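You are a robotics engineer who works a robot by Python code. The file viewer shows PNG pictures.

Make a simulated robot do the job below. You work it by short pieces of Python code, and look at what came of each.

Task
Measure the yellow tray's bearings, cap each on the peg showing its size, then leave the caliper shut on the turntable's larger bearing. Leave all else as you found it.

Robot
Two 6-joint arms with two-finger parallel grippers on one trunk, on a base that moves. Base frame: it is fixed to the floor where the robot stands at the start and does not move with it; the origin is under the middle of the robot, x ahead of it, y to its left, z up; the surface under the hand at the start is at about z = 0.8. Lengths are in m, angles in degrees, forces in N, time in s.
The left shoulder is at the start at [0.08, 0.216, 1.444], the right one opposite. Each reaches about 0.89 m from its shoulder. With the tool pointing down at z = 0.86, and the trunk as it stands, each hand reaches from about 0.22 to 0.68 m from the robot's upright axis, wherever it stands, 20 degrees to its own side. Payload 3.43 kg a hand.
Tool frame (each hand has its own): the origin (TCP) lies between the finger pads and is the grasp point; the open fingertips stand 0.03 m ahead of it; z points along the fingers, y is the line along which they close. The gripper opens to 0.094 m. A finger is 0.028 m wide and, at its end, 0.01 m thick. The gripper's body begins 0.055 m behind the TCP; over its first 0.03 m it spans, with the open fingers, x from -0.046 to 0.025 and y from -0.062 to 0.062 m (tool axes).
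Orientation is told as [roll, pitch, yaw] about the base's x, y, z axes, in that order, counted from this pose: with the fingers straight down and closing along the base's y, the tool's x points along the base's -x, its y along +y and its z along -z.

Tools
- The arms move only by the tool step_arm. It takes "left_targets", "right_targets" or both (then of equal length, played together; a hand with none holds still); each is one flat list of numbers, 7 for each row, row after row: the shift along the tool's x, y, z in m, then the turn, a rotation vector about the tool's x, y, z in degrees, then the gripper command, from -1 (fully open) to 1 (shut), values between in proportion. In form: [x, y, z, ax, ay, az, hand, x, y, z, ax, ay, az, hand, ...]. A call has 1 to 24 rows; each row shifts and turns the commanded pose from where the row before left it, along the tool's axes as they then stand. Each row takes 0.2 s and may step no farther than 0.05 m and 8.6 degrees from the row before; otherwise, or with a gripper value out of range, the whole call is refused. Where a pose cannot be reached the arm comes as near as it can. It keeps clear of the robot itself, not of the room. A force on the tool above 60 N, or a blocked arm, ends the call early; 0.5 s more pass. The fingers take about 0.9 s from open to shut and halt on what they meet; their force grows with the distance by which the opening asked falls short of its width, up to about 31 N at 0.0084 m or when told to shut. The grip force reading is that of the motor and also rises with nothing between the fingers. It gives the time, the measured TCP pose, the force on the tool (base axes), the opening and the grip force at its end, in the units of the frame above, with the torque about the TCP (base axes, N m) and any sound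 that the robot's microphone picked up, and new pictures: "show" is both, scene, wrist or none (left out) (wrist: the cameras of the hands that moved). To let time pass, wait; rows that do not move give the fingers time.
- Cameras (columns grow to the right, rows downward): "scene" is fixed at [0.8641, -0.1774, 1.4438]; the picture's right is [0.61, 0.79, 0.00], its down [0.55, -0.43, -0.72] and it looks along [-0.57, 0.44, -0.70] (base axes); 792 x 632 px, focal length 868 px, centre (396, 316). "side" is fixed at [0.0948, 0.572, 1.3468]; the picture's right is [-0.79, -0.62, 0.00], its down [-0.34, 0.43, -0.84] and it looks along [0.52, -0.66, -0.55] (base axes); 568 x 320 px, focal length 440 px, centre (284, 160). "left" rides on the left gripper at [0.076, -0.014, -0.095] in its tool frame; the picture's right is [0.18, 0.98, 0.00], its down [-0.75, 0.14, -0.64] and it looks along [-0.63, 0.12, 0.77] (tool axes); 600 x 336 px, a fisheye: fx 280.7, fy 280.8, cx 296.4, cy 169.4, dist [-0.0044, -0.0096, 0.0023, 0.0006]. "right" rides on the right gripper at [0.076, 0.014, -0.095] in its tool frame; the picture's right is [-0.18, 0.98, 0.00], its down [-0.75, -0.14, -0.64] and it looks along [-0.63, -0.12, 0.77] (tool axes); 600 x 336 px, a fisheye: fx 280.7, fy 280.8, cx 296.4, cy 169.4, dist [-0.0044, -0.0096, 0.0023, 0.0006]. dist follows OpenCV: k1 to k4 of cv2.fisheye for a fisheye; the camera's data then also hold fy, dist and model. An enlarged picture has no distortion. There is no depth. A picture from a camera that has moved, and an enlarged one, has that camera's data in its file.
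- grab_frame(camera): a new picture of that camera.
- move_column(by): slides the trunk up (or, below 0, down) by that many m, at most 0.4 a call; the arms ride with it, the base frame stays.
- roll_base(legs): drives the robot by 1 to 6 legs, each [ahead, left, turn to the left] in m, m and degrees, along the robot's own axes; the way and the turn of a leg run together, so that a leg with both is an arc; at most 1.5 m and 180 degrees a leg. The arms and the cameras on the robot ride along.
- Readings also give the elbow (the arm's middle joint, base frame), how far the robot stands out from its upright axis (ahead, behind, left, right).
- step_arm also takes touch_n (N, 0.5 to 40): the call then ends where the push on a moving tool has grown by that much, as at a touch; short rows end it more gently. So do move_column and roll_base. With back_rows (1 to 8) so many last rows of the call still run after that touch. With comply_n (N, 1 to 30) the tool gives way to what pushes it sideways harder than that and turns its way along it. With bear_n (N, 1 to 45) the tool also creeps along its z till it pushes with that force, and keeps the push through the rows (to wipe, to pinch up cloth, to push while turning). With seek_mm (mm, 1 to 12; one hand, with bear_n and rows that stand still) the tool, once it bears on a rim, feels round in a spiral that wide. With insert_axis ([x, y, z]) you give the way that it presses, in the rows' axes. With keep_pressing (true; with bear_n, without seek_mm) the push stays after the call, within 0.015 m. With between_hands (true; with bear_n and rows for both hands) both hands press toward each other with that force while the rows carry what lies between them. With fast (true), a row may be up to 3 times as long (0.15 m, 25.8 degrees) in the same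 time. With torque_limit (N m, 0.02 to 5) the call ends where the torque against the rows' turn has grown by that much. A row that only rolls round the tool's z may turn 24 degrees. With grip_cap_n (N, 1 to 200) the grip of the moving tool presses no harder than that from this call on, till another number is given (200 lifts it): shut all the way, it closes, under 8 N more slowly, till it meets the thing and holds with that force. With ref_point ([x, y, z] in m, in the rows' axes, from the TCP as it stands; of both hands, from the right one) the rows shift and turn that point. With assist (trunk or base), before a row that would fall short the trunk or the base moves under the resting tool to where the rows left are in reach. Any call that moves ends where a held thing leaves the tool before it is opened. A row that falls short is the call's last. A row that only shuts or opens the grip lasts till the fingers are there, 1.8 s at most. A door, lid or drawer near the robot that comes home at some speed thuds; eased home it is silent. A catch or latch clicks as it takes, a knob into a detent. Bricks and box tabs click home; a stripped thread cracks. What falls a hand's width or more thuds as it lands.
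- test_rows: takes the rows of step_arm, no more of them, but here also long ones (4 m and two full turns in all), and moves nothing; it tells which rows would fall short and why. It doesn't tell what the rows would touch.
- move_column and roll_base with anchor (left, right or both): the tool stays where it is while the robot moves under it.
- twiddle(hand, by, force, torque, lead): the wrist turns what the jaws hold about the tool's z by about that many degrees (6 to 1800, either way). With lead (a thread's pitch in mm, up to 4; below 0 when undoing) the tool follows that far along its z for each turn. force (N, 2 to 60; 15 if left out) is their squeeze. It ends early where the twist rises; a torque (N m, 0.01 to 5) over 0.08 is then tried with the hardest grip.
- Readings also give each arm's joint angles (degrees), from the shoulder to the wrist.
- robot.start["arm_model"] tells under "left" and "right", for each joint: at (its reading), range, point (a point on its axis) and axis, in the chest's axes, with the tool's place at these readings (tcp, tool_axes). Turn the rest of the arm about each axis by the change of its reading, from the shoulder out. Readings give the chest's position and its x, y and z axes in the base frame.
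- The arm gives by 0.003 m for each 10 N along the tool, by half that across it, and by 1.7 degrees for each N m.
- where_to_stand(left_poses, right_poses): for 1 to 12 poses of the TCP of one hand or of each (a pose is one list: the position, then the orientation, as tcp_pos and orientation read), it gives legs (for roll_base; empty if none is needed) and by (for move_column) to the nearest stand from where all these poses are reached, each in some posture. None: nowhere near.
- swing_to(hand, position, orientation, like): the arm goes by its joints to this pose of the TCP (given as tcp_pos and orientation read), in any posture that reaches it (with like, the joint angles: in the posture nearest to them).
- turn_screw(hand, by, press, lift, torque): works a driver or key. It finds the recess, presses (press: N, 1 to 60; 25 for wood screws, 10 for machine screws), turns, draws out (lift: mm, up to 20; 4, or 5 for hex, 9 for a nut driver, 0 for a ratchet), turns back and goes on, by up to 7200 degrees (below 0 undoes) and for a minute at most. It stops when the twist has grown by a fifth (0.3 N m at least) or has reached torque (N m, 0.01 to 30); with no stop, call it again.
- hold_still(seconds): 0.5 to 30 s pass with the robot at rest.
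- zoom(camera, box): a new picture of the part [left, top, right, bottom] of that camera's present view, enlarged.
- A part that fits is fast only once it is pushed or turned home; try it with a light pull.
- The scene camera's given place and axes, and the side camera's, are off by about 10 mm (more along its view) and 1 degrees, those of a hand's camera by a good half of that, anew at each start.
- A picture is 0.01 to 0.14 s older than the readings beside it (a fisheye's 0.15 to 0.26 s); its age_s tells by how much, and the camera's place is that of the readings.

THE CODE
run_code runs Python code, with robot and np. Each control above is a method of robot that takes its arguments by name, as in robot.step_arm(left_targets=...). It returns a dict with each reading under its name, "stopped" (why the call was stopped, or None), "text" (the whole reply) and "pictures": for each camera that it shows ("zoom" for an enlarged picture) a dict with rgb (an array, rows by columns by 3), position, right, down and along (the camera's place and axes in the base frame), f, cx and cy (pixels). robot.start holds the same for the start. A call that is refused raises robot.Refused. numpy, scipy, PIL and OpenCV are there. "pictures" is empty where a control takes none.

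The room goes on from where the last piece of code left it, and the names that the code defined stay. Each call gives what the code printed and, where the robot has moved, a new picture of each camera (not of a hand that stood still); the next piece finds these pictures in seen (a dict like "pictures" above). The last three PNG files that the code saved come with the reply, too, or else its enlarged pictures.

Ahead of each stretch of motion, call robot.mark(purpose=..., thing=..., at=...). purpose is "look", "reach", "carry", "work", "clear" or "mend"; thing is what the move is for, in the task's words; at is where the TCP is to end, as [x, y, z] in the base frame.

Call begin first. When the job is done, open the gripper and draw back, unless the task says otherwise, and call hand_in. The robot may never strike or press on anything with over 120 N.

Request:
begin()

```text
The code runs in /workdir/runs/start0.
time_s: 0.0
left_tcp_pos: [0.4857, 0.3299, 0.9882]
left_orientation: [0.1, 0.0, 0.0]
left_wrist_force: [-0.6, -0.1, 1.6]
left_torque: [0.0, -0.02, -0.03]
left_finger_gap: 0.094
left_gripper_force: 0.0
left_joint angles: [15.7, 12.8, 0.0, 101.1, 0.0, -113.8, -15.7]
left_elbow: [0.193, 0.2483, 1.096]
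right_tcp_pos: [0.6056, -0.0417, 0.9876]
right_orientation: [0.0, -0.1, 0.0]
right_wrist_force: [0.0, -0.8, -0.4]
right_torque: [0.02, 0.02, 0.02]
right_finger_gap: 0.0941
right_gripper_force: 0.0
right_joint angles: [-18.4, 34.5, 0.0, 67.0, 0.0, -101.5, 18.4]
right_elbow: [0.3026, -0.1408, 1.1679]
trunk travel left (down, up): [-0.775, 0.065]
robot x, y, heading: [0.0007, -0.0004, -0.1]
stands out: [0.654, 0.332, 0.392, 0.304]
chest position: [0.0006, 0.0001, 1.4445]
chest axes: [[1.0, 0.0, -0.0003], [0.0, 1.0, -0.0001], [0.0003, 0.0001, 1.0]]
at 0 s; pictures: scene, right, left, side
```

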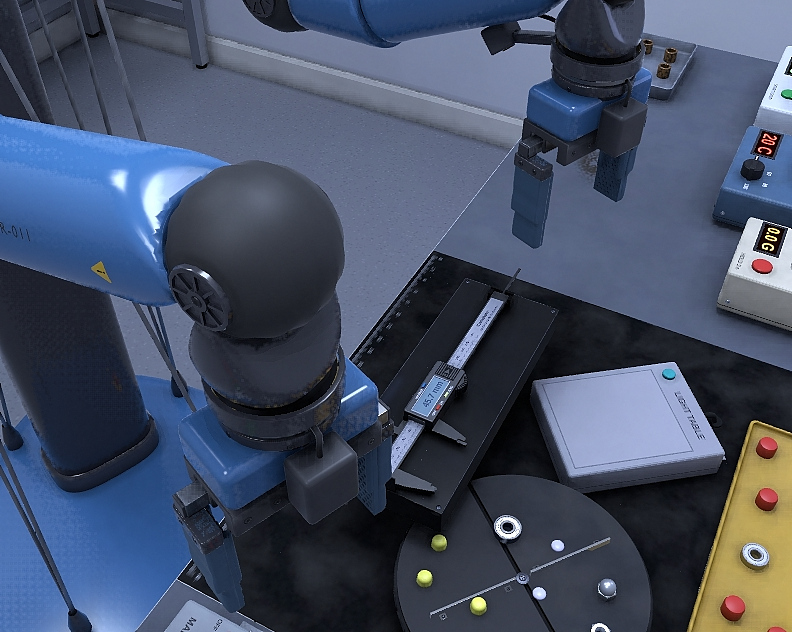

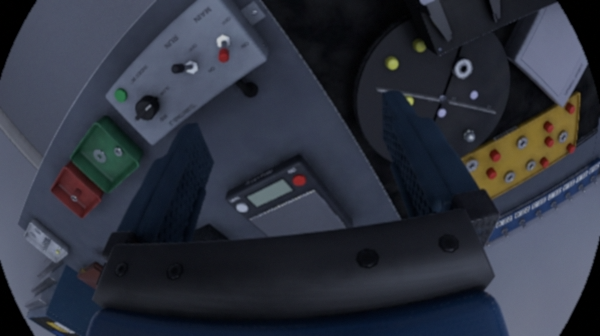

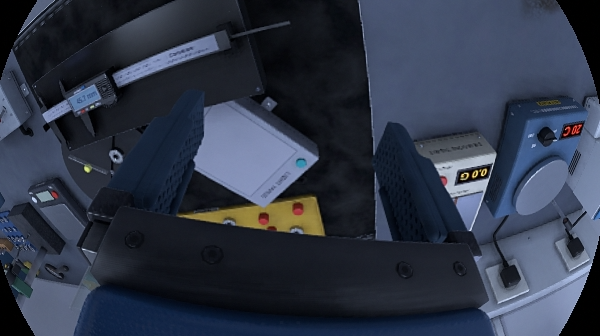

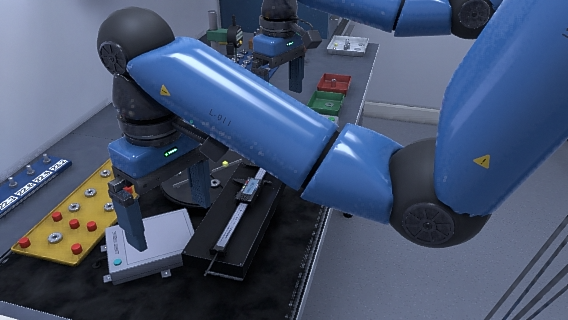

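```python
print(robot.start.keys())
for k,v in robot.start['pictures'].items():
    print(k, {a:b for a,b in v.items() if a!='rgb'}, v['rgb'].shape)
print(robot.start['arm_model'])
r=robot.zoom(camera='side', box=[0,140,142,280])
r=robot.zoom(camera='scene', box=[370,260,570,520])
r=robot.zoom(camera='scene', box=[390,450,660,632])
```

```text
dict_keys(['stopped', 'text', 'time_s', 'left_tcp_pos', 'left_orientation', 'left_wrist_force', 'left_torque', 'left_finger_gap', 'left_gripper_force', 'left_joint angles', 'left_elbow', 'right_tcp_pos', 'right_orientation', 'right_wrist_force', 'right_torque', 'right_finger_gap', 'right_gripper_force', 'right_joint angles', 'right_elbow', 'trunk travel left (down, up)', 'robot x, y, heading', 'stands out', 'chest position', 'chest axes', 'pictures', 'arm_model'])
scene {'position': array([ 0.8641, -0.1774,  1.4438]), 'right': array([0.6149, 0.7886, 0.    ]), 'down': array([ 0.5489, -0.4281, -0.7179]), 'along': array([-0.5661,  0.4415, -0.6961]), 'f': 868.2, 'cx': 396.0, 'cy': 316.0, 'age_s': 0.054} (632, 792, 3)
right {'position': array([ 0.5303, -0.0257,  1.0814]), 'right': array([ 1.840e-01,  9.829e-01, -1.000e-04]), 'down': array([ 0.7543, -0.1412,  0.6412]), 'along': array([ 0.6302, -0.1181, -0.7674]), 'f': 280.7, 'cx': 296.4, 'cy': 169.4, 'fy': 280.8, 'dist': array([-0.0044, -0.0096,  0.0023,  0.0006]), 'model': 'fisheye', 'age_s': 0.213} (336, 600, 3)
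left {'position': array([0.4117, 0.3161, 1.0823]), 'right': array([-0.1838,  0.9829,  0.0014]), 'down': array([0.7537, 0.14  , 0.6422]), 'along': array([ 0.631 ,  0.1192, -0.7666]), 'f': 280.7, 'cx': 296.4, 'cy': 169.4, 'fy': 280.8, 'dist': array([-0.0044, -0.0096,  0.0023,  0.0006]), 'model': 'fisheye', 'age_s': 0.213} (336, 600, 3)
side {'position': array([0.0948, 0.572 , 1.3468]), 'right': array([-0.7851, -0.6193,  0.    ]), 'down': array([-0.3385,  0.4291, -0.8374]), 'along': array([ 0.5187, -0.6575, -0.5465]), 'f': 439.6, 'cx': 284.0, 'cy': 160.0, 'age_s': 0.054} (320, 568, 3)
{'left': {'at': [15.74, 12.77, 0.0, 101.07, 0.0, -113.84, -15.74], 'range': [[-107.0, 107.0], [-66.0, 124.0], [0.0, 0.0], [2.0, 147.0], [-164.0, 164.0], [-115.0, 115.0], [-172.0, 172.0]], 'point': [[0.0796, 0.2155, 0.1021], [0.0796, 0.2155, 0.0002], [0.1028, 0.2221, -0.1058], [0.1916, 0.2471, -0.345], [0.2954, 0.2764, -0.3378], [0.4855, 0.33, -0.2504], [0.4855, 0.33, -0.3204]], 'axis': [[-0.0003, -0.0001, 1.0], [0.2714, -0.9625, 0.0], [0.0, 0.0, 0.0], [0.2714, -0.9625, 0.0], [-0.8803, -0.2482, -0.4044], [0.2714, -0.9625, 0.0], [-0.0002, -0.0001, 1.0]], 'slides': [False, False, False, False, False, False, False], 'tcp': [0.4856, 0.33, -0.4554], 'tool_axes': [[-1.0, 0.0, -0.0002], [0.0, 1.0, 0.0001], [0.0002, 0.0001, -1.0]]}, 'right': {'at': [-18.38, 34.47, 0.0, 67.03, 0.0, -101.5, 18.38], 'range': [[-107.0, 107.0], [-66.0, 124.0], [0.0, 0.0], [2.0, 147.0], [-164.0, 164.0], [-115.0, 115.0], [-172.0, 172.0]], 'point': [[0.0796, -0.2157, 0.1021], [0.0796, -0.2157, 0.0002], [0.138, -0.1963, -0.0894], [0.3033, -0.1414, -0.2776], [0.4048, -0.1077, -0.2936], [0.6056, -0.041, -0.2505], [0.6056, -0.041, -0.3205]], 'axis': [[0.0003, 0.0001, -1.0], [0.3153, -0.949, 0.0], [0.0, 0.0, 0.0], [0.3153, -0.949,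 0.0], [0.9299, 0.3089, 0.1995], [0.3153, -0.949, 0.0001], [0.0002, 0.0, -1.0]], 'slides': [False, False, False, False, False, False, False], 'tcp': [0.6057, -0.041, -0.4555], 'tool_axes': [[-1.0, 0.0, -0.0002], [0.0, 1.0, 0.0], [0.0002, 0.0, -1.0]]}}
at 0 s; pictures: 002_zoom.png, 003_zoom.png, 004_zoom.png
```

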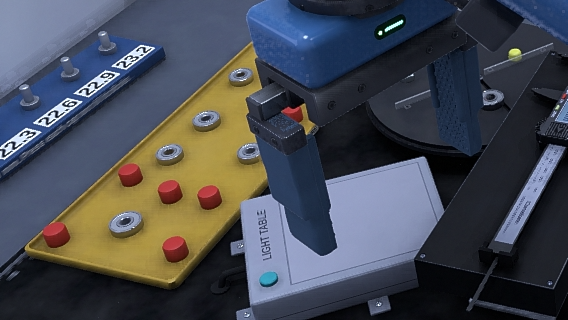

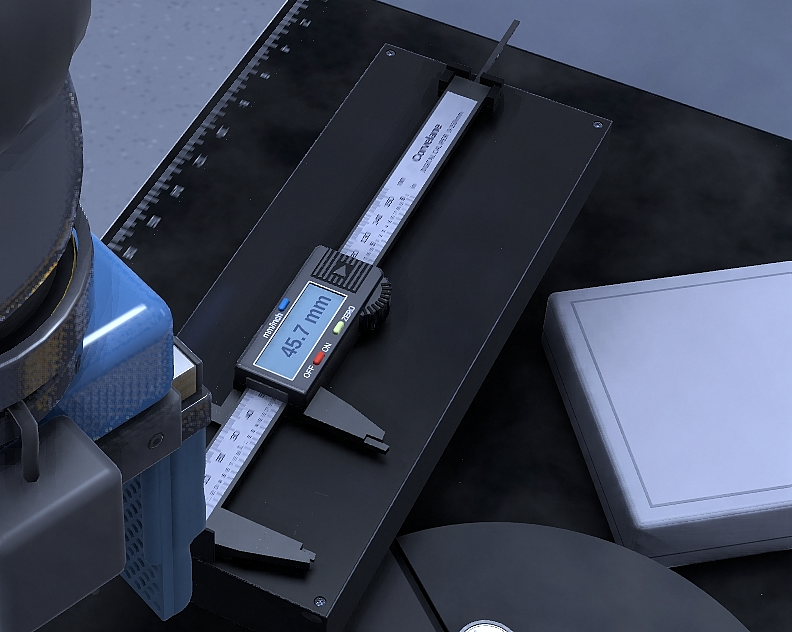

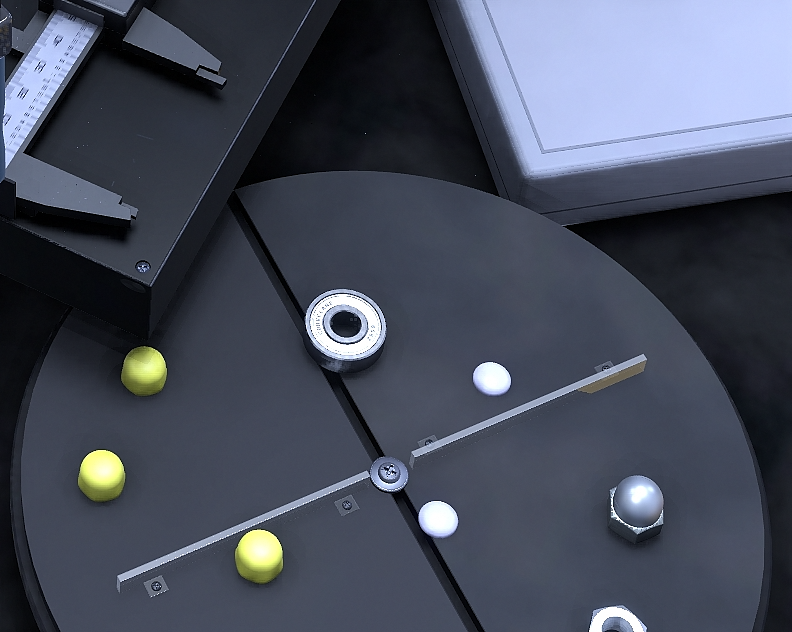

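```python
r=robot.zoom(camera='right', box=[340,10,540,170])
r=robot.zoom(camera='right', box=[450,80,600,240])
r=robot.zoom(camera='scene', box=[660,410,792,632])
```

```text
at 0 s; pictures: 005_zoom.png, 006_zoom.png, 007_zoom.png
```

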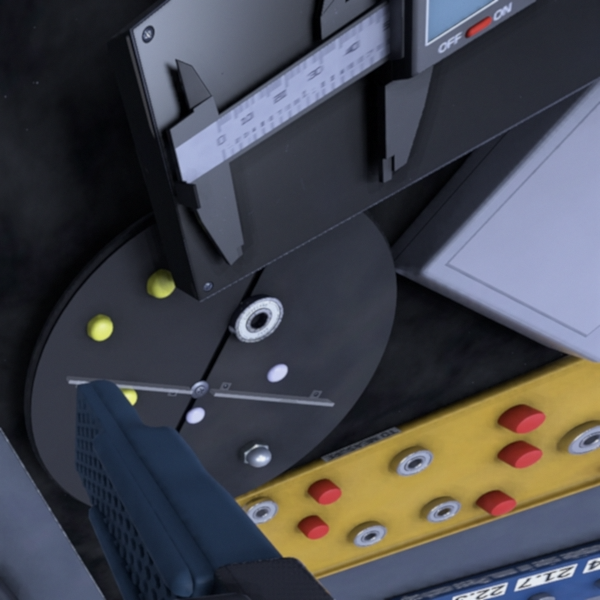

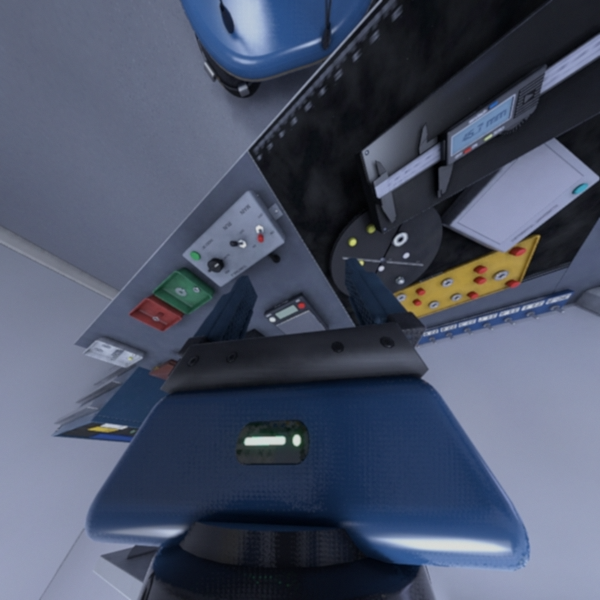

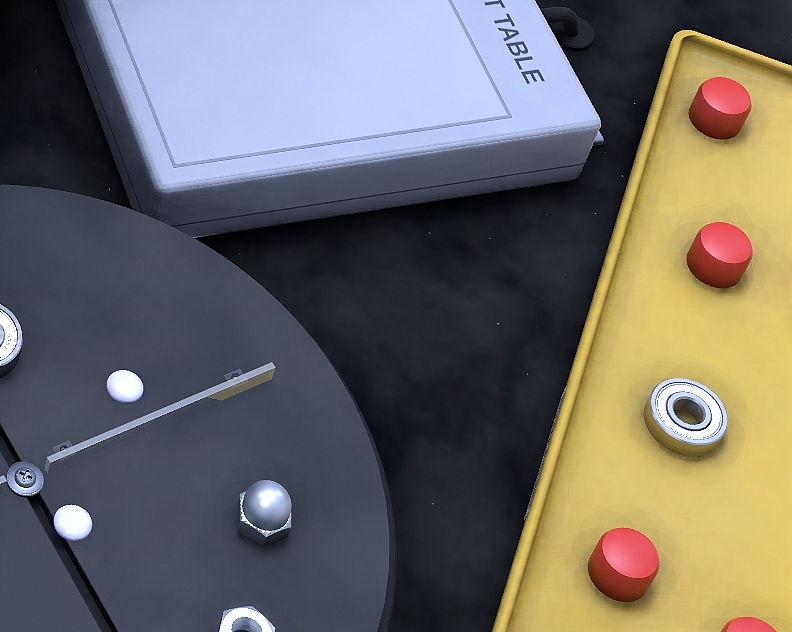

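```python
r=robot.zoom(camera='right', box=[100,0,280,150])
r=robot.zoom(camera='right', box=[480,150,600,250])
r=robot.zoom(camera='right', box=[460,90,590,200])
```

```text
at 0 s; pictures: 008_zoom.png, 009_zoom.png, 010_zoom.png
```

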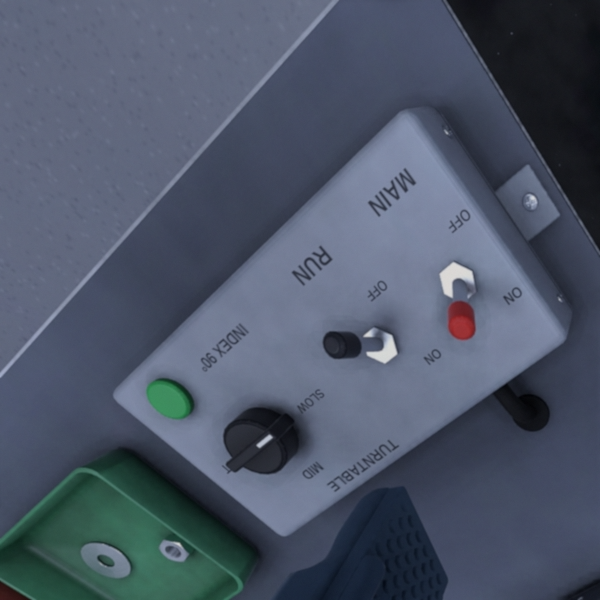

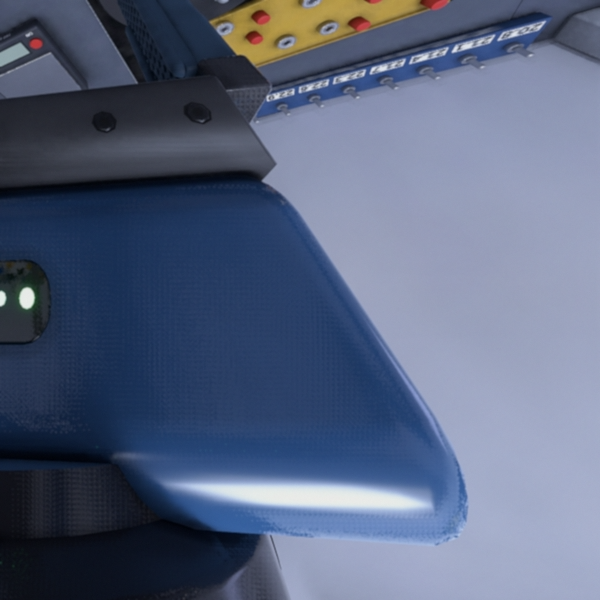

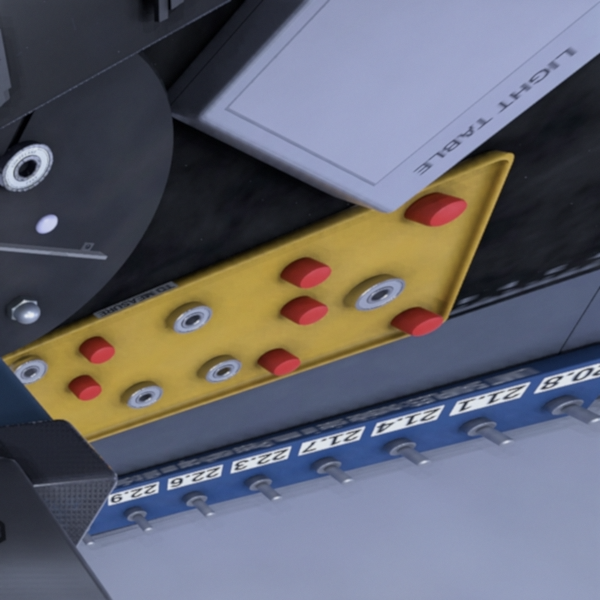

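```python
r=robot.zoom(camera='left', box=[20,0,300,200])
r=robot.zoom(camera='left', box=[50,110,150,210])
r=robot.zoom(camera='side', box=[0,140,95,220])
```

```text
at 0 s; pictures: 011_zoom.png, 012_zoom.png, 013_zoom.png
```

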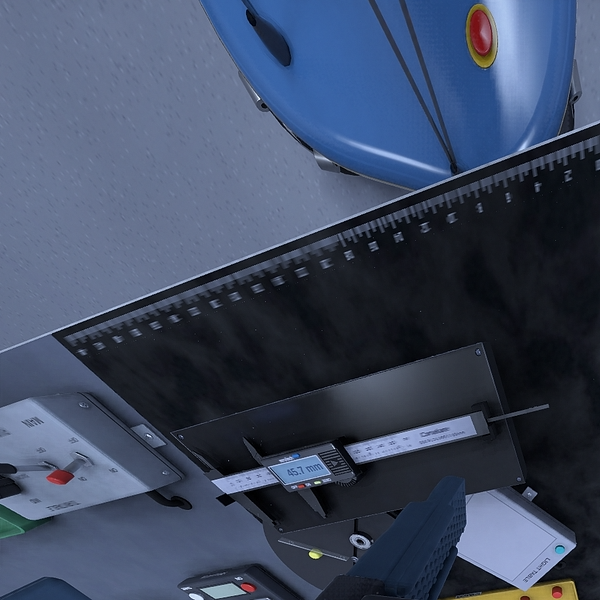

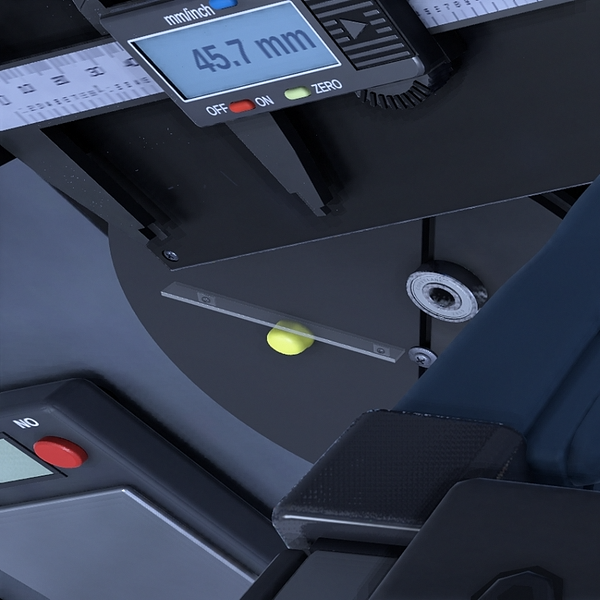

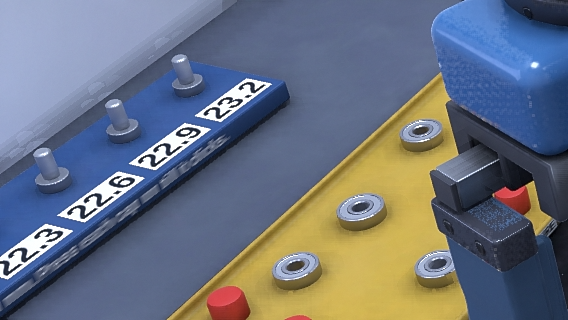

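```python
import cv2, os
from PIL import Image
from scipy.spatial.transform import Rotation as Rot
np.set_printoptions(precision=4, suppress=True, linewidth=160)
def ray(c,u,v):
    if c.get('model')=='fisheye':
        x=(u-c['cx'])/c['f']; y=(v-c['cy'])/c['fy']
        td=np.hypot(x,y); th=td
        k=c['dist']
        for _ in range(20):
            th=td/(1+k[0]*th**2+k[1]*th**4+k[2]*th**6+k[3]*th**8)
        s=np.sin(th)/max(td,1e-9)
        d=np.array([x*s,y*s,np.cos(th)])
    else:
        d=np.array([(u-c['cx'])/c['f'],(v-c['cy'])/c.get('fy',c['f']),1.0])
    D=d[0]*np.array(c['right'])+d[1]*np.array(c['down'])+d[2]*np.array(c['along'])
    return np.array(c['position']),D/np.linalg.norm(D)
def proj(c,P):
    P=np.asarray(P,float); q=P-np.array(c['position'])
    x=q@np.array(c['right']); y=q@np.array(c['down']); z=q@np.array(c['along'])
    if c.get('model')=='fisheye':
        r=np.hypot(x,y); th=np.arctan2(r,z); k=c['dist']
        td=th*(1+k[0]*th**2+k[1]*th**4+k[2]*th**6+k[3]*th**8)
        s=td/np.maximum(r,1e-9)
        return np.stack([c['cx']+c['f']*x*s,c['cy']+c['fy']*y*s],-1)
    return np.stack([c['cx']+c['f']*x/z,c['cy']+c.get('fy',c['f'])*y/z],-1)
def onz(c,u,v,z):
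    o,d=ray(c,u,v); return o+d*(z-o[2])/d[2]
def tri(obs):
    A=np.zeros((3,3));b=np.zeros(3);rs=[ray(c,u,v) for c,u,v in obs]
    for o,d in rs:
        M=np.eye(3)-np.outer(d,d);A+=M;b+=M@o
    P=np.linalg.solve(A,b)
    return P,[float(np.linalg.norm(np.cross(P-o,d))) for o,d in rs]
def ortho(c,x0,x1,y0,y1,z,res=0.0005):
    # picture: up = +x, left = +y
    xs=np.arange(x1,x0,-res); ys=np.arange(y1,y0,-res)
    X,Y=np.meshgrid(xs,ys,indexing='ij')
    uv=proj(c,np.stack([X,Y,np.full_like(X,z)],-1)).astype(np.float32)
    return cv2.remap(np.ascontiguousarray(c['rgb']),uv[...,0],uv[...,1],cv2.INTER_CUBIC)
def grid(im,x0,x1,y0,y1,res,step=0.05):
    im=im.copy()
    for x in np.arange(np.ceil(x0/step)*step,x1,step):
        r=int(round((x1-x)/res)); cv2.line(im,(0,r),(im.shape[1],r),(0,255,0),1); cv2.putText(im,'%.3f'%x,(2,r-2),0,0.4,(255,255,0),1)
    for y in np.arange(np.ceil(y0/step)*step,y1,step):
        r=int(round((y1-y)/res)); cv2.line(im,(r,0),(r,im.shape[0]),(0,255,0),1); cv2.putText(im,'%.3f'%y,(r+2,12),0,0.4,(255,255,0),1)
    return im
def save(im,name): Image.fromarray(im).save(name)
def gam(im,g=0.6): return (255*(im/255.0)**g).astype(np.uint8)
S0=robot.start['pictures']
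for k in ['scene','right','side']:
    im=ortho(S0[k],0.3,0.95,-0.3,0.5,0.81,0.0008)
    save(grid(gam(im),0.3,0.95,-0.3,0.5,0.0008,0.1),f'o_{k}.png')
print(r['pictures']['zoom'].keys())
```

```text
dict_keys(['position', 'right', 'down', 'along', 'f', 'cx', 'cy', 'age_s', 'rgb'])
at 0 s; pictures: o_scene.png, o_right.png, o_side.png
```

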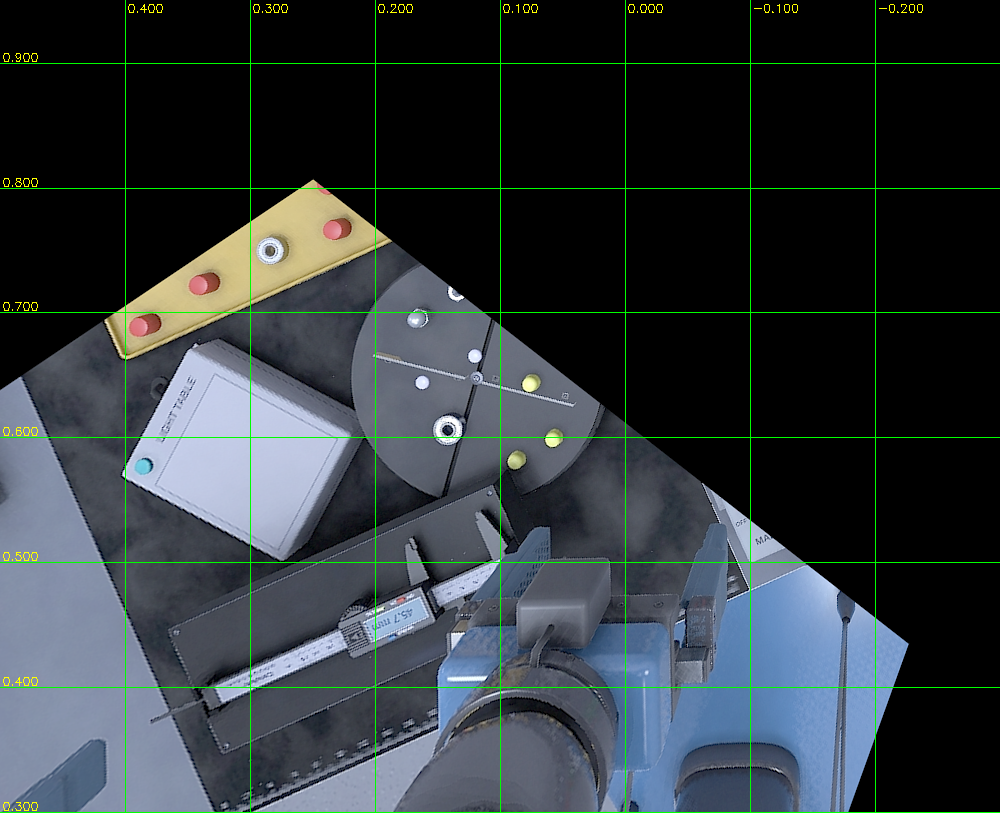

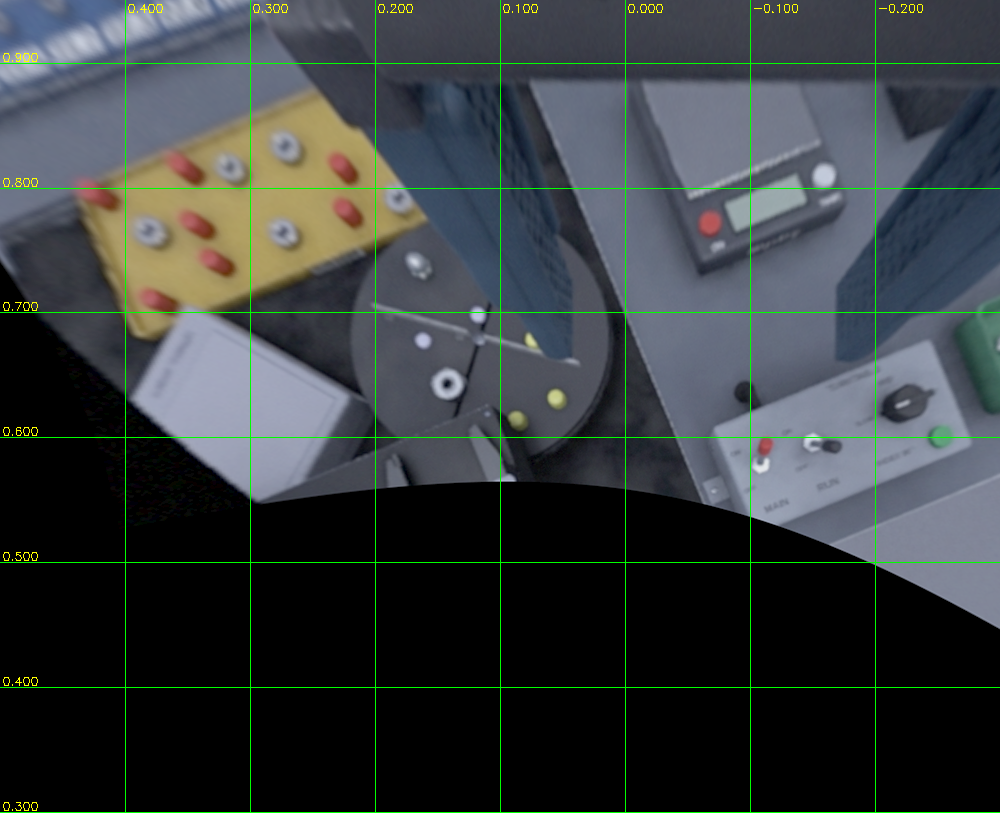

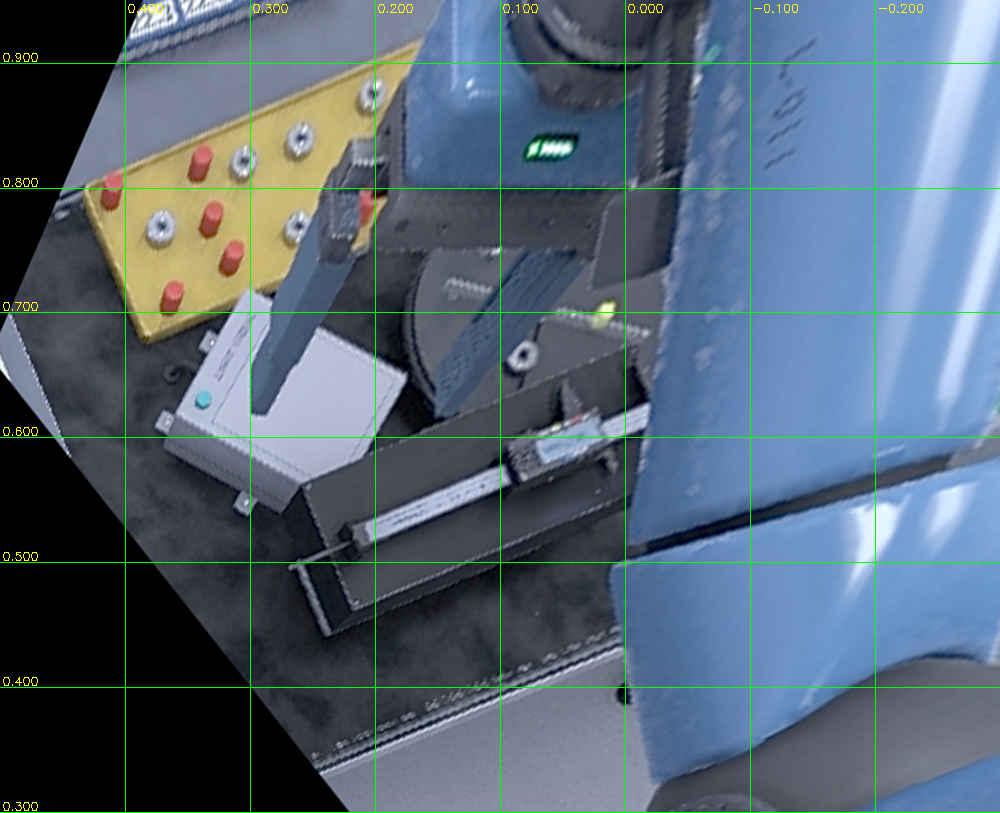

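```python
def Z(cam,box,name=None,g=1.0):
    r=robot.zoom(camera=cam,box=[int(round(b)) for b in box]); p=r['pictures']['zoom']
    if name: save(gam(p['rgb'],g),name)
    return p
zr1=Z('right',[480,120,580,220],'a.png',0.8)
zs1=Z('side',[0,150,120,280],'b.png',0.8)
zs2=Z('side',[150,140,330,300],'c.png',0.6)
print({k:v for k,v in zr1.items() if k!='rgb'})
```

```text
{'position': array([ 0.5303, -0.0257,  1.0814]), 'right': array([ 0.184 ,  0.9829, -0.0001]), 'down': array([ 0.7543, -0.1412,  0.6412]), 'along': array([ 0.6302, -0.1181, -0.7674]), 'f': 664.8, 'cx': -512.3, 'cy': 297.5, 'age_s': 0.213}
at 0 s; pictures: a.png, b.png, c.png
```

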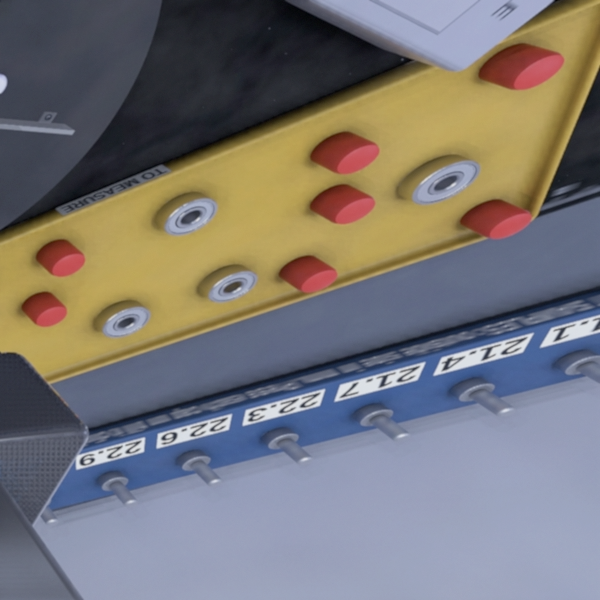

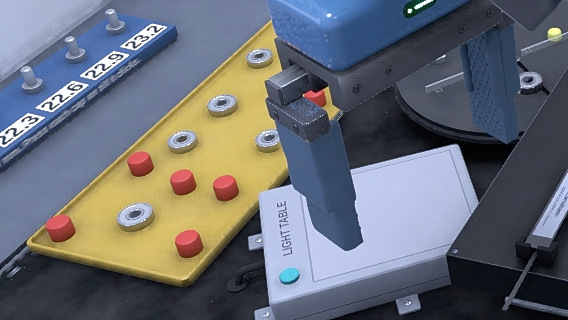

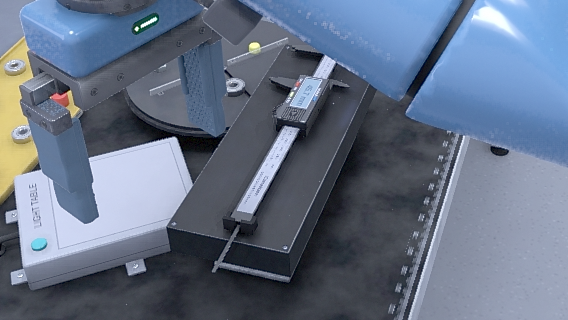

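```python
zc1=Z('scene',[370,400,620,600],'a.png',0.7)
zr2=Z('right',[390,0,500,110],'b.png',0.7)
zl1=Z('left',[30,60,150,180],'c.png',0.7)
for z in (zc1,zr2,zl1): print({k:v for k,v in z.items() if k in('f','cx','cy')})
```

```text
{'f': 2743.5, 'cx': 83.2, 'cy': -265.4}
{'f': 823.1, 'cx': -290.1, 'cy': 761.8}
{'f': 603.2, 'cx': 947.3, 'cy': 477.1}
at 0 s; pictures: a.png, b.png, c.png
```

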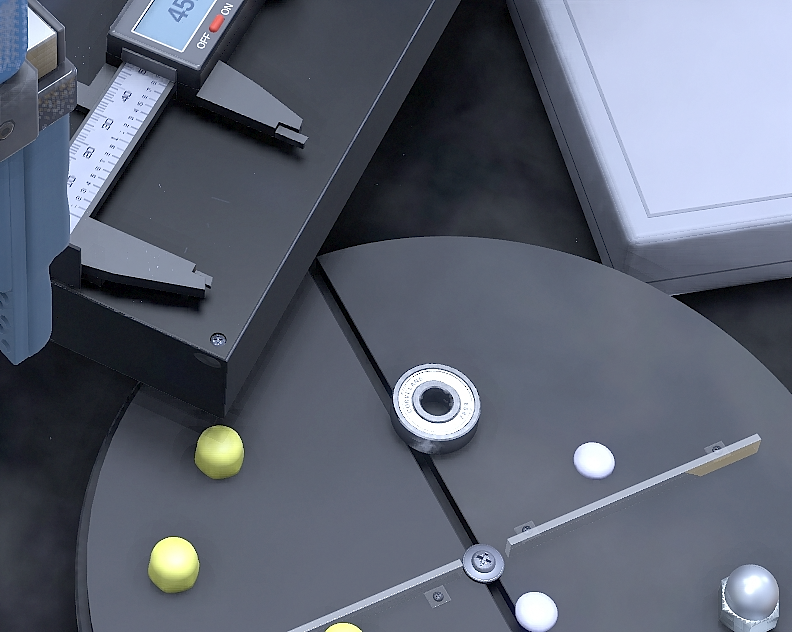

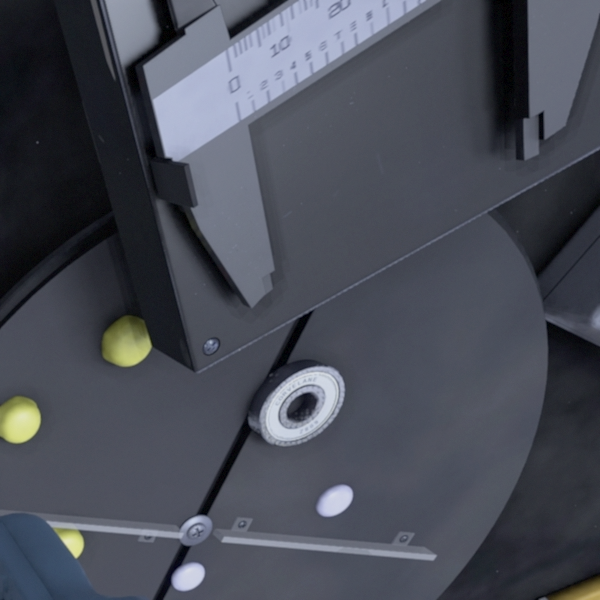

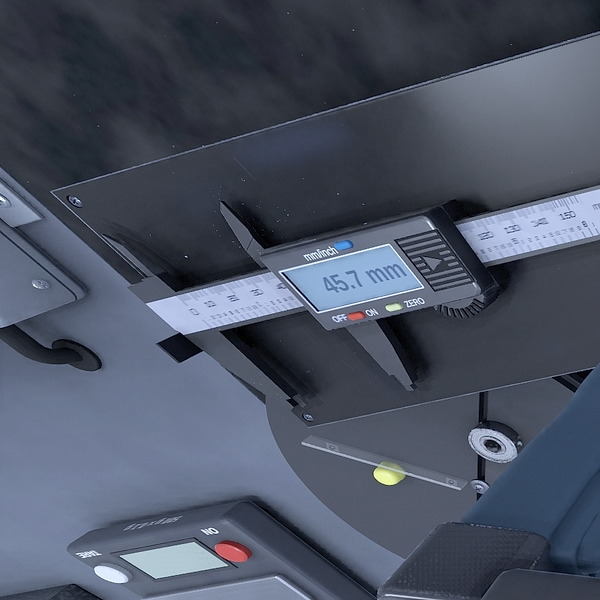

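```python
print('blockscrew',tri([(zc1,218,339),(zr2,211,346),(zl1,308,418)]))
print(' hands only',tri([(zr2,211,346),(zl1,308,418)]))
print('hub',tri([(zc1,483,560),(zr2,197,531),(zl1,480,488)]))
print(' hands only',tri([(zr2,197,531),(zl1,480,488)]))
print('ttbear',tri([(zc1,436,401),(zr2,303,406),(zl1,492,444),(zs2,234,85)]))
print(' hands only',tri([(zr2,303,406),(zl1,492,444)]))
print('ON btn',tri([(zc1,216,23),(zl1,356,316)]))
print('peg22.3 top',tri([(zr1,305,459),(zs1,27,68)]))
print('peg22.6 top',tri([(zr1,214,480),(zs1,71,39)]))
print('peg22.9 top',tri([(zr1,129,501),(zs1,110,12)]))
print('bear big',tri([(zr1,446,181),(zs1,135,214)]))
print('bear',tri([(zr1,233,285),(zs1,182,139)]))
print('bear',tri([(zr1,127,321),(zs1,222,103)]))
print('cap',tri([(zr1,532,67),(zs1,188,238)]))
print('cap',tri([(zr1,505,222),(zs1,60,222)]))
```

```text
blockscrew (array([0.5954, 0.0795, 0.8774]), [0.006148658002255742, 0.003187722693831779, 0.005269217706281022])
 hands only (array([0.6002, 0.0802, 0.8728]), [0.0008743760448743025, 0.0008743760448743491])
hub (array([0.6629, 0.1061, 0.8396]), [0.004876977195512562, 0.0039018292753773822, 0.004633046149276754])
 hands only (array([0.669 , 0.1062, 0.834 ]), [0.0008383309754418844, 0.000838330975441684])
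ttbear (array([0.6251, 0.1224, 0.8473]), [0.0031874573725127254, 0.003714849911649672, 0.00788768327974278, 0.0060192744170769735])
 hands only (array([0.6318, 0.1254, 0.8393]), [0.00027022011102576947, 0.00027022011102591665])
ON btn (array([0.5289, 0.1355, 0.895 ]), [0.006398399119147755, 0.006398399119147632])
peg22.3 top (array([0.9133, 0.3605, 0.8623]), [0.005392046876730821, 0.005392046876730439])
peg22.6 top (array([0.9255, 0.3208, 0.8627]), [0.005609492331961809, 0.005609492331961941])
peg22.9 top (array([0.9393, 0.2819, 0.8631]), [0.00577978154837847, 0.005779781548378608])
bear big (array([0.7603, 0.3732, 0.8161]), [0.000141353106030403, 0.0001413531060304792])
bear (array([0.8092, 0.3086, 0.8176]), [0.0004279964399828964, 0.0004279964399827236])
bear (array([0.8251, 0.2648, 0.8186]), [0.0004184722567896792, 0.00041847225678968503])
cap (array([0.7042, 0.3643, 0.8196]), [1.8912253558437787e-05, 1.8912253558346155e-05])
cap (array([0.7879, 0.4112, 0.8198]), [0.00038613184577069177, 0.00038613184577073736])
at 0 s; pictures: none, as the robot has not moved
```

```python
print('peg22.6 top',tri([(zr1,214,480),(zs1,27,68)]))
print('peg22.9 top',tri([(zr1,129,501),(zs1,71,39)]))
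print('peg22.6 base',tri([(zr1,197,464),(zs1,30,83)]))
for u,v in [(305,459),(403,435),(506,410)]: print(onz(zr1,u,v,0.836))
sc=S0['scene']
for u,v in [(437,252),(520,140),(145,610)]: print('edge',onz(sc,u,v,0.80), onz(sc,u,v,0.81))
za=Z('left',[130,0,330,120],'a.png',0.7)
zb=Z('scene',[0,200,400,632],'b.png',0.7)
zc=Z('right',[440,0,600,100],'c.png',0.7)
```

```text
peg22.6 top (array([0.9566, 0.3498, 0.8409]), [0.002029616401510867, 0.00202961640151074])
peg22.9 top (array([0.9712, 0.3076, 0.8409]), [0.0017472532634097903, 0.0017472532634098758])
peg22.6 base (array([0.9588, 0.3515, 0.8268]), [0.0012738435075742075, 0.0012738435075742127])
[0.9473 0.3979 0.836 ]
[0.9321 0.4404 0.836 ]
[0.9174 0.482  0.836 ]
edge [0.286  0.3334 0.8   ] [0.295  0.3255 0.81  ]
edge [0.1747 0.572  0.8   ] [0.1854 0.5604 0.81  ]
edge [ 0.4816 -0.1304  0.8   ] [ 0.4875 -0.1311  0.81  ]
at 0 s; pictures: a.png, b.png, c.png
```

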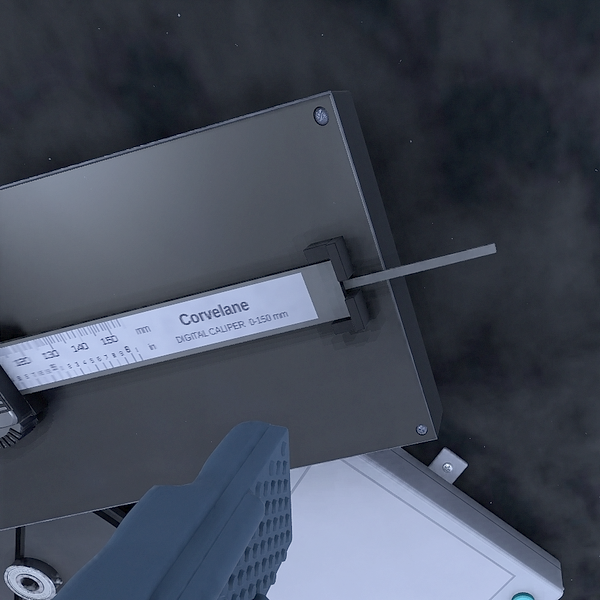

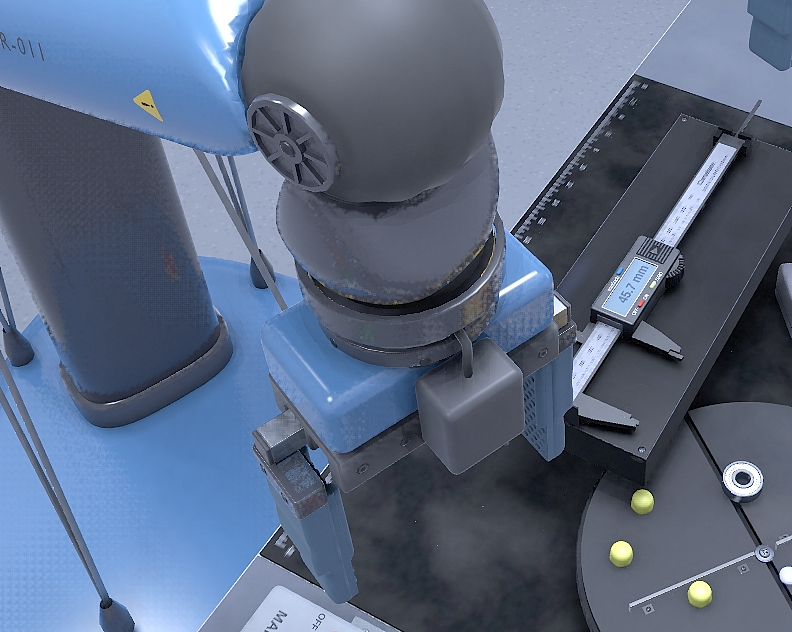

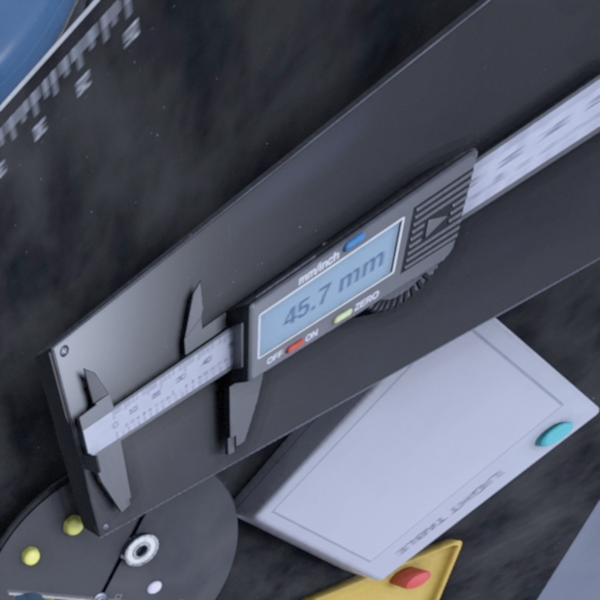

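```python
pegs=[[0.985,0.265,0.86,0,0,22],[0.885,0.565,0.86,0,0,22]]
cal=[[0.57,0.09,0.905,0,0,22]]
for kw in [dict(right_poses=pegs),dict(left_poses=pegs),dict(right_poses=pegs+cal),dict(left_poses=pegs+cal),dict(right_poses=pegs[:1]+cal)]:
    try:
        r=robot.where_to_stand(**kw); print(list(kw), r['text'])
    except Exception as e: print(e)
za=Z('left',[20,0,300,200],'a.png',0.7)
zb=Z('right',[450,80,600,240],'b.png',0.7)
zc=Z('side',[400,140,568,320],'c.png',0.7)
```

```text
['right_poses'] legs: [[0.225, 0.075, 0.0], [0.0, 0.0, 90.0]]
by: -0.2
['left_poses'] legs: [[0.225, 0.15, 0.0], [0.0, 0.0, -60.0]]
by: -0.2
['right_poses'] legs: None
by: None
['left_poses'] legs: None
by: None
['right_poses'] legs: None
by: None
at 0 s; pictures: scene, side, a.png, b.png, c.png
```

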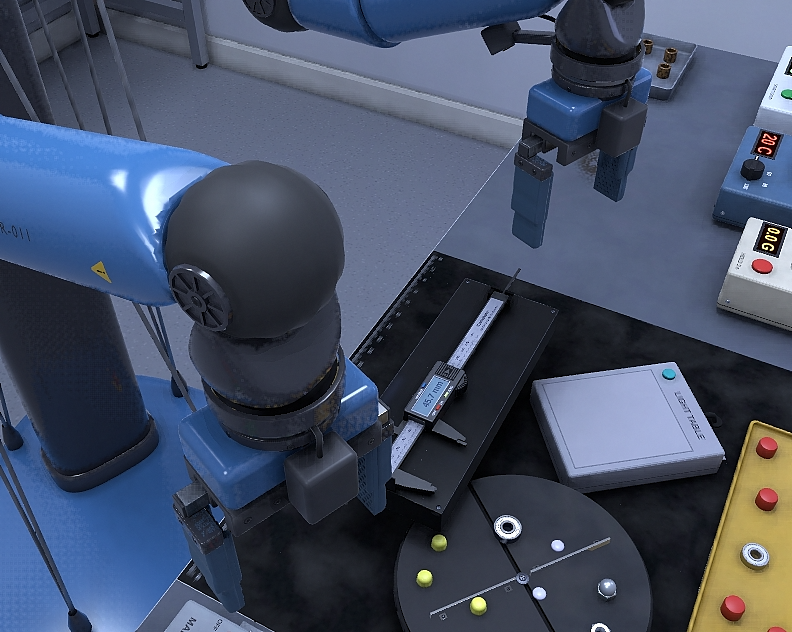

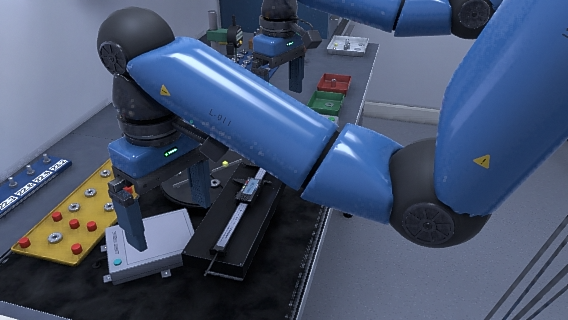

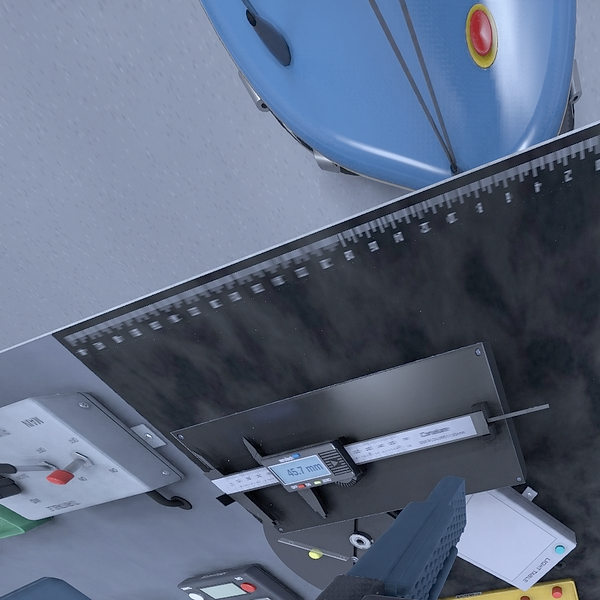

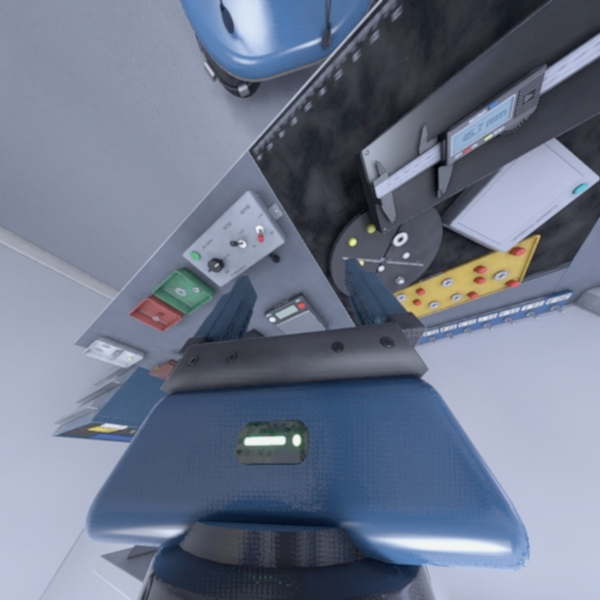

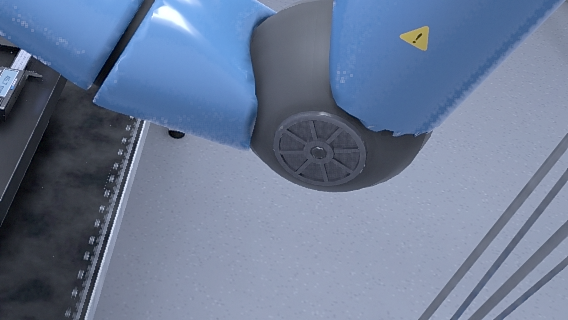

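```python
for nm,(u,v) in dict(a=(82,620),b=(179,386),c=(12,436),col1=(65,487),col2=(155,440)).items():
    print(nm,[onz(sc,u,v,z) for z in (0.15,0.2,0.25,0.3,0.35)])
for (u,v) in [(281,55),(455,170),(482,35),(400,183),(270,110)]:
    print('L',[onz(za,u,v,z) for z in (0.15,0.2,0.25,0.3,0.35)])
for (u,v) in [(228,22),(327,40),(245,80)]:
    print('R',[onz(zb,u,v,z) for z in (0.15,0.2,0.25,0.3,0.35)])
z1=Z('scene',[0,0,300,240],'a.png',0.7)
z2=Z('scene',[0,300,400,632],'b.png',0.7)
```

```text
a [array([ 0.0498, -0.1687,  0.15  ]), array([ 0.0813, -0.169 ,  0.2   ]), array([ 0.1128, -0.1693,  0.25  ]), array([ 0.1442, -0.1697,  0.3   ]), array([ 0.1757, -0.17  ,  0.35  ])]
b [array([-0.2951,  0.1827,  0.15  ]), array([-0.2503,  0.1688,  0.2   ]), array([-0.2055,  0.1549,  0.25  ]), array([-0.1607,  0.141 ,  0.3   ]), array([-0.1159,  0.1271,  0.35  ])]
c [array([-0.3758, -0.1228,  0.15  ]), array([-0.3279, -0.125 ,  0.2   ]), array([-0.28  , -0.1271,  0.25  ]), array([-0.2321, -0.1292,  0.3   ]), array([-0.1841, -0.1313,  0.35  ])]
col1 [array([-0.2056, -0.0901,  0.15  ]), array([-0.1642, -0.0934,  0.2   ]), array([-0.1229, -0.0968,  0.25  ]), array([-0.0816, -0.1002,  0.3   ]), array([-0.0402, -0.1036,  0.35  ])]
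col2 [array([-0.2025,  0.0842,  0.15  ]), array([-0.1613,  0.074 ,  0.2   ]), array([-0.1201,  0.0639,  0.25  ]), array([-0.0788,  0.0538,  0.3   ]), array([-0.0376,  0.0437,  0.35  ])]
L [array([ 0.1192, -0.2371,  0.15  ]), array([ 0.1349, -0.2075,  0.2   ]), array([ 0.1506, -0.1778,  0.25  ]), array([ 0.1663, -0.1481,  0.3   ]), array([ 0.182 , -0.1185,  0.35  ])]
L [array([0.185 , 0.0621, 0.15  ]), array([0.1971, 0.0757, 0.2   ]), array([0.2093, 0.0893, 0.25  ]), array([0.2215, 0.1029, 0.3   ]), array([0.2336, 0.1166, 0.35  ])]
L [array([0.0351, 0.1168, 0.15  ]), array([0.0553, 0.1275, 0.2   ]), array([0.0755, 0.1381, 0.25  ]), array([0.0957, 0.1488, 0.3   ]), array([0.1159, 0.1595, 0.35  ])]
L [array([ 0.2231, -0.054 ,  0.15  ]), array([ 0.2332, -0.0341,  0.2   ]), array([ 0.2433, -0.0143,  0.25  ]), array([0.2534, 0.0056, 0.3   ]), array([0.2635, 0.0254, 0.35  ])]
L [array([ 0.1815, -0.2834,  0.15  ]), array([ 0.1939, -0.2512,  0.2   ]), array([ 0.2062, -0.2191,  0.25  ]), array([ 0.2186, -0.1869,  0.3   ]), array([ 0.2309, -0.1548,  0.35  ])]
R [array([ 0.0912, -0.1819,  0.15  ]), array([ 0.1148, -0.1735,  0.2   ]), array([ 0.1383, -0.1651,  0.25  ]), array([ 0.1619, -0.1567,  0.3   ]), array([ 0.1855, -0.1483,  0.35  ])]
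R [array([0.1808, 0.1337, 0.15  ]), array([0.1996, 0.1252, 0.2   ]), array([0.2183, 0.1166, 0.25  ]), array([0.2371, 0.1081, 0.3   ]), array([0.2558, 0.0995, 0.35  ])]
R [array([ 0.2013, -0.1733,  0.15  ]), array([ 0.2189, -0.1654,  0.2   ]), array([ 0.2366, -0.1575,  0.25  ]), array([ 0.2543, -0.1495,  0.3   ]), array([ 0.2719, -0.1416,  0.35  ])]
at 0 s; pictures: a.png, b.png
```

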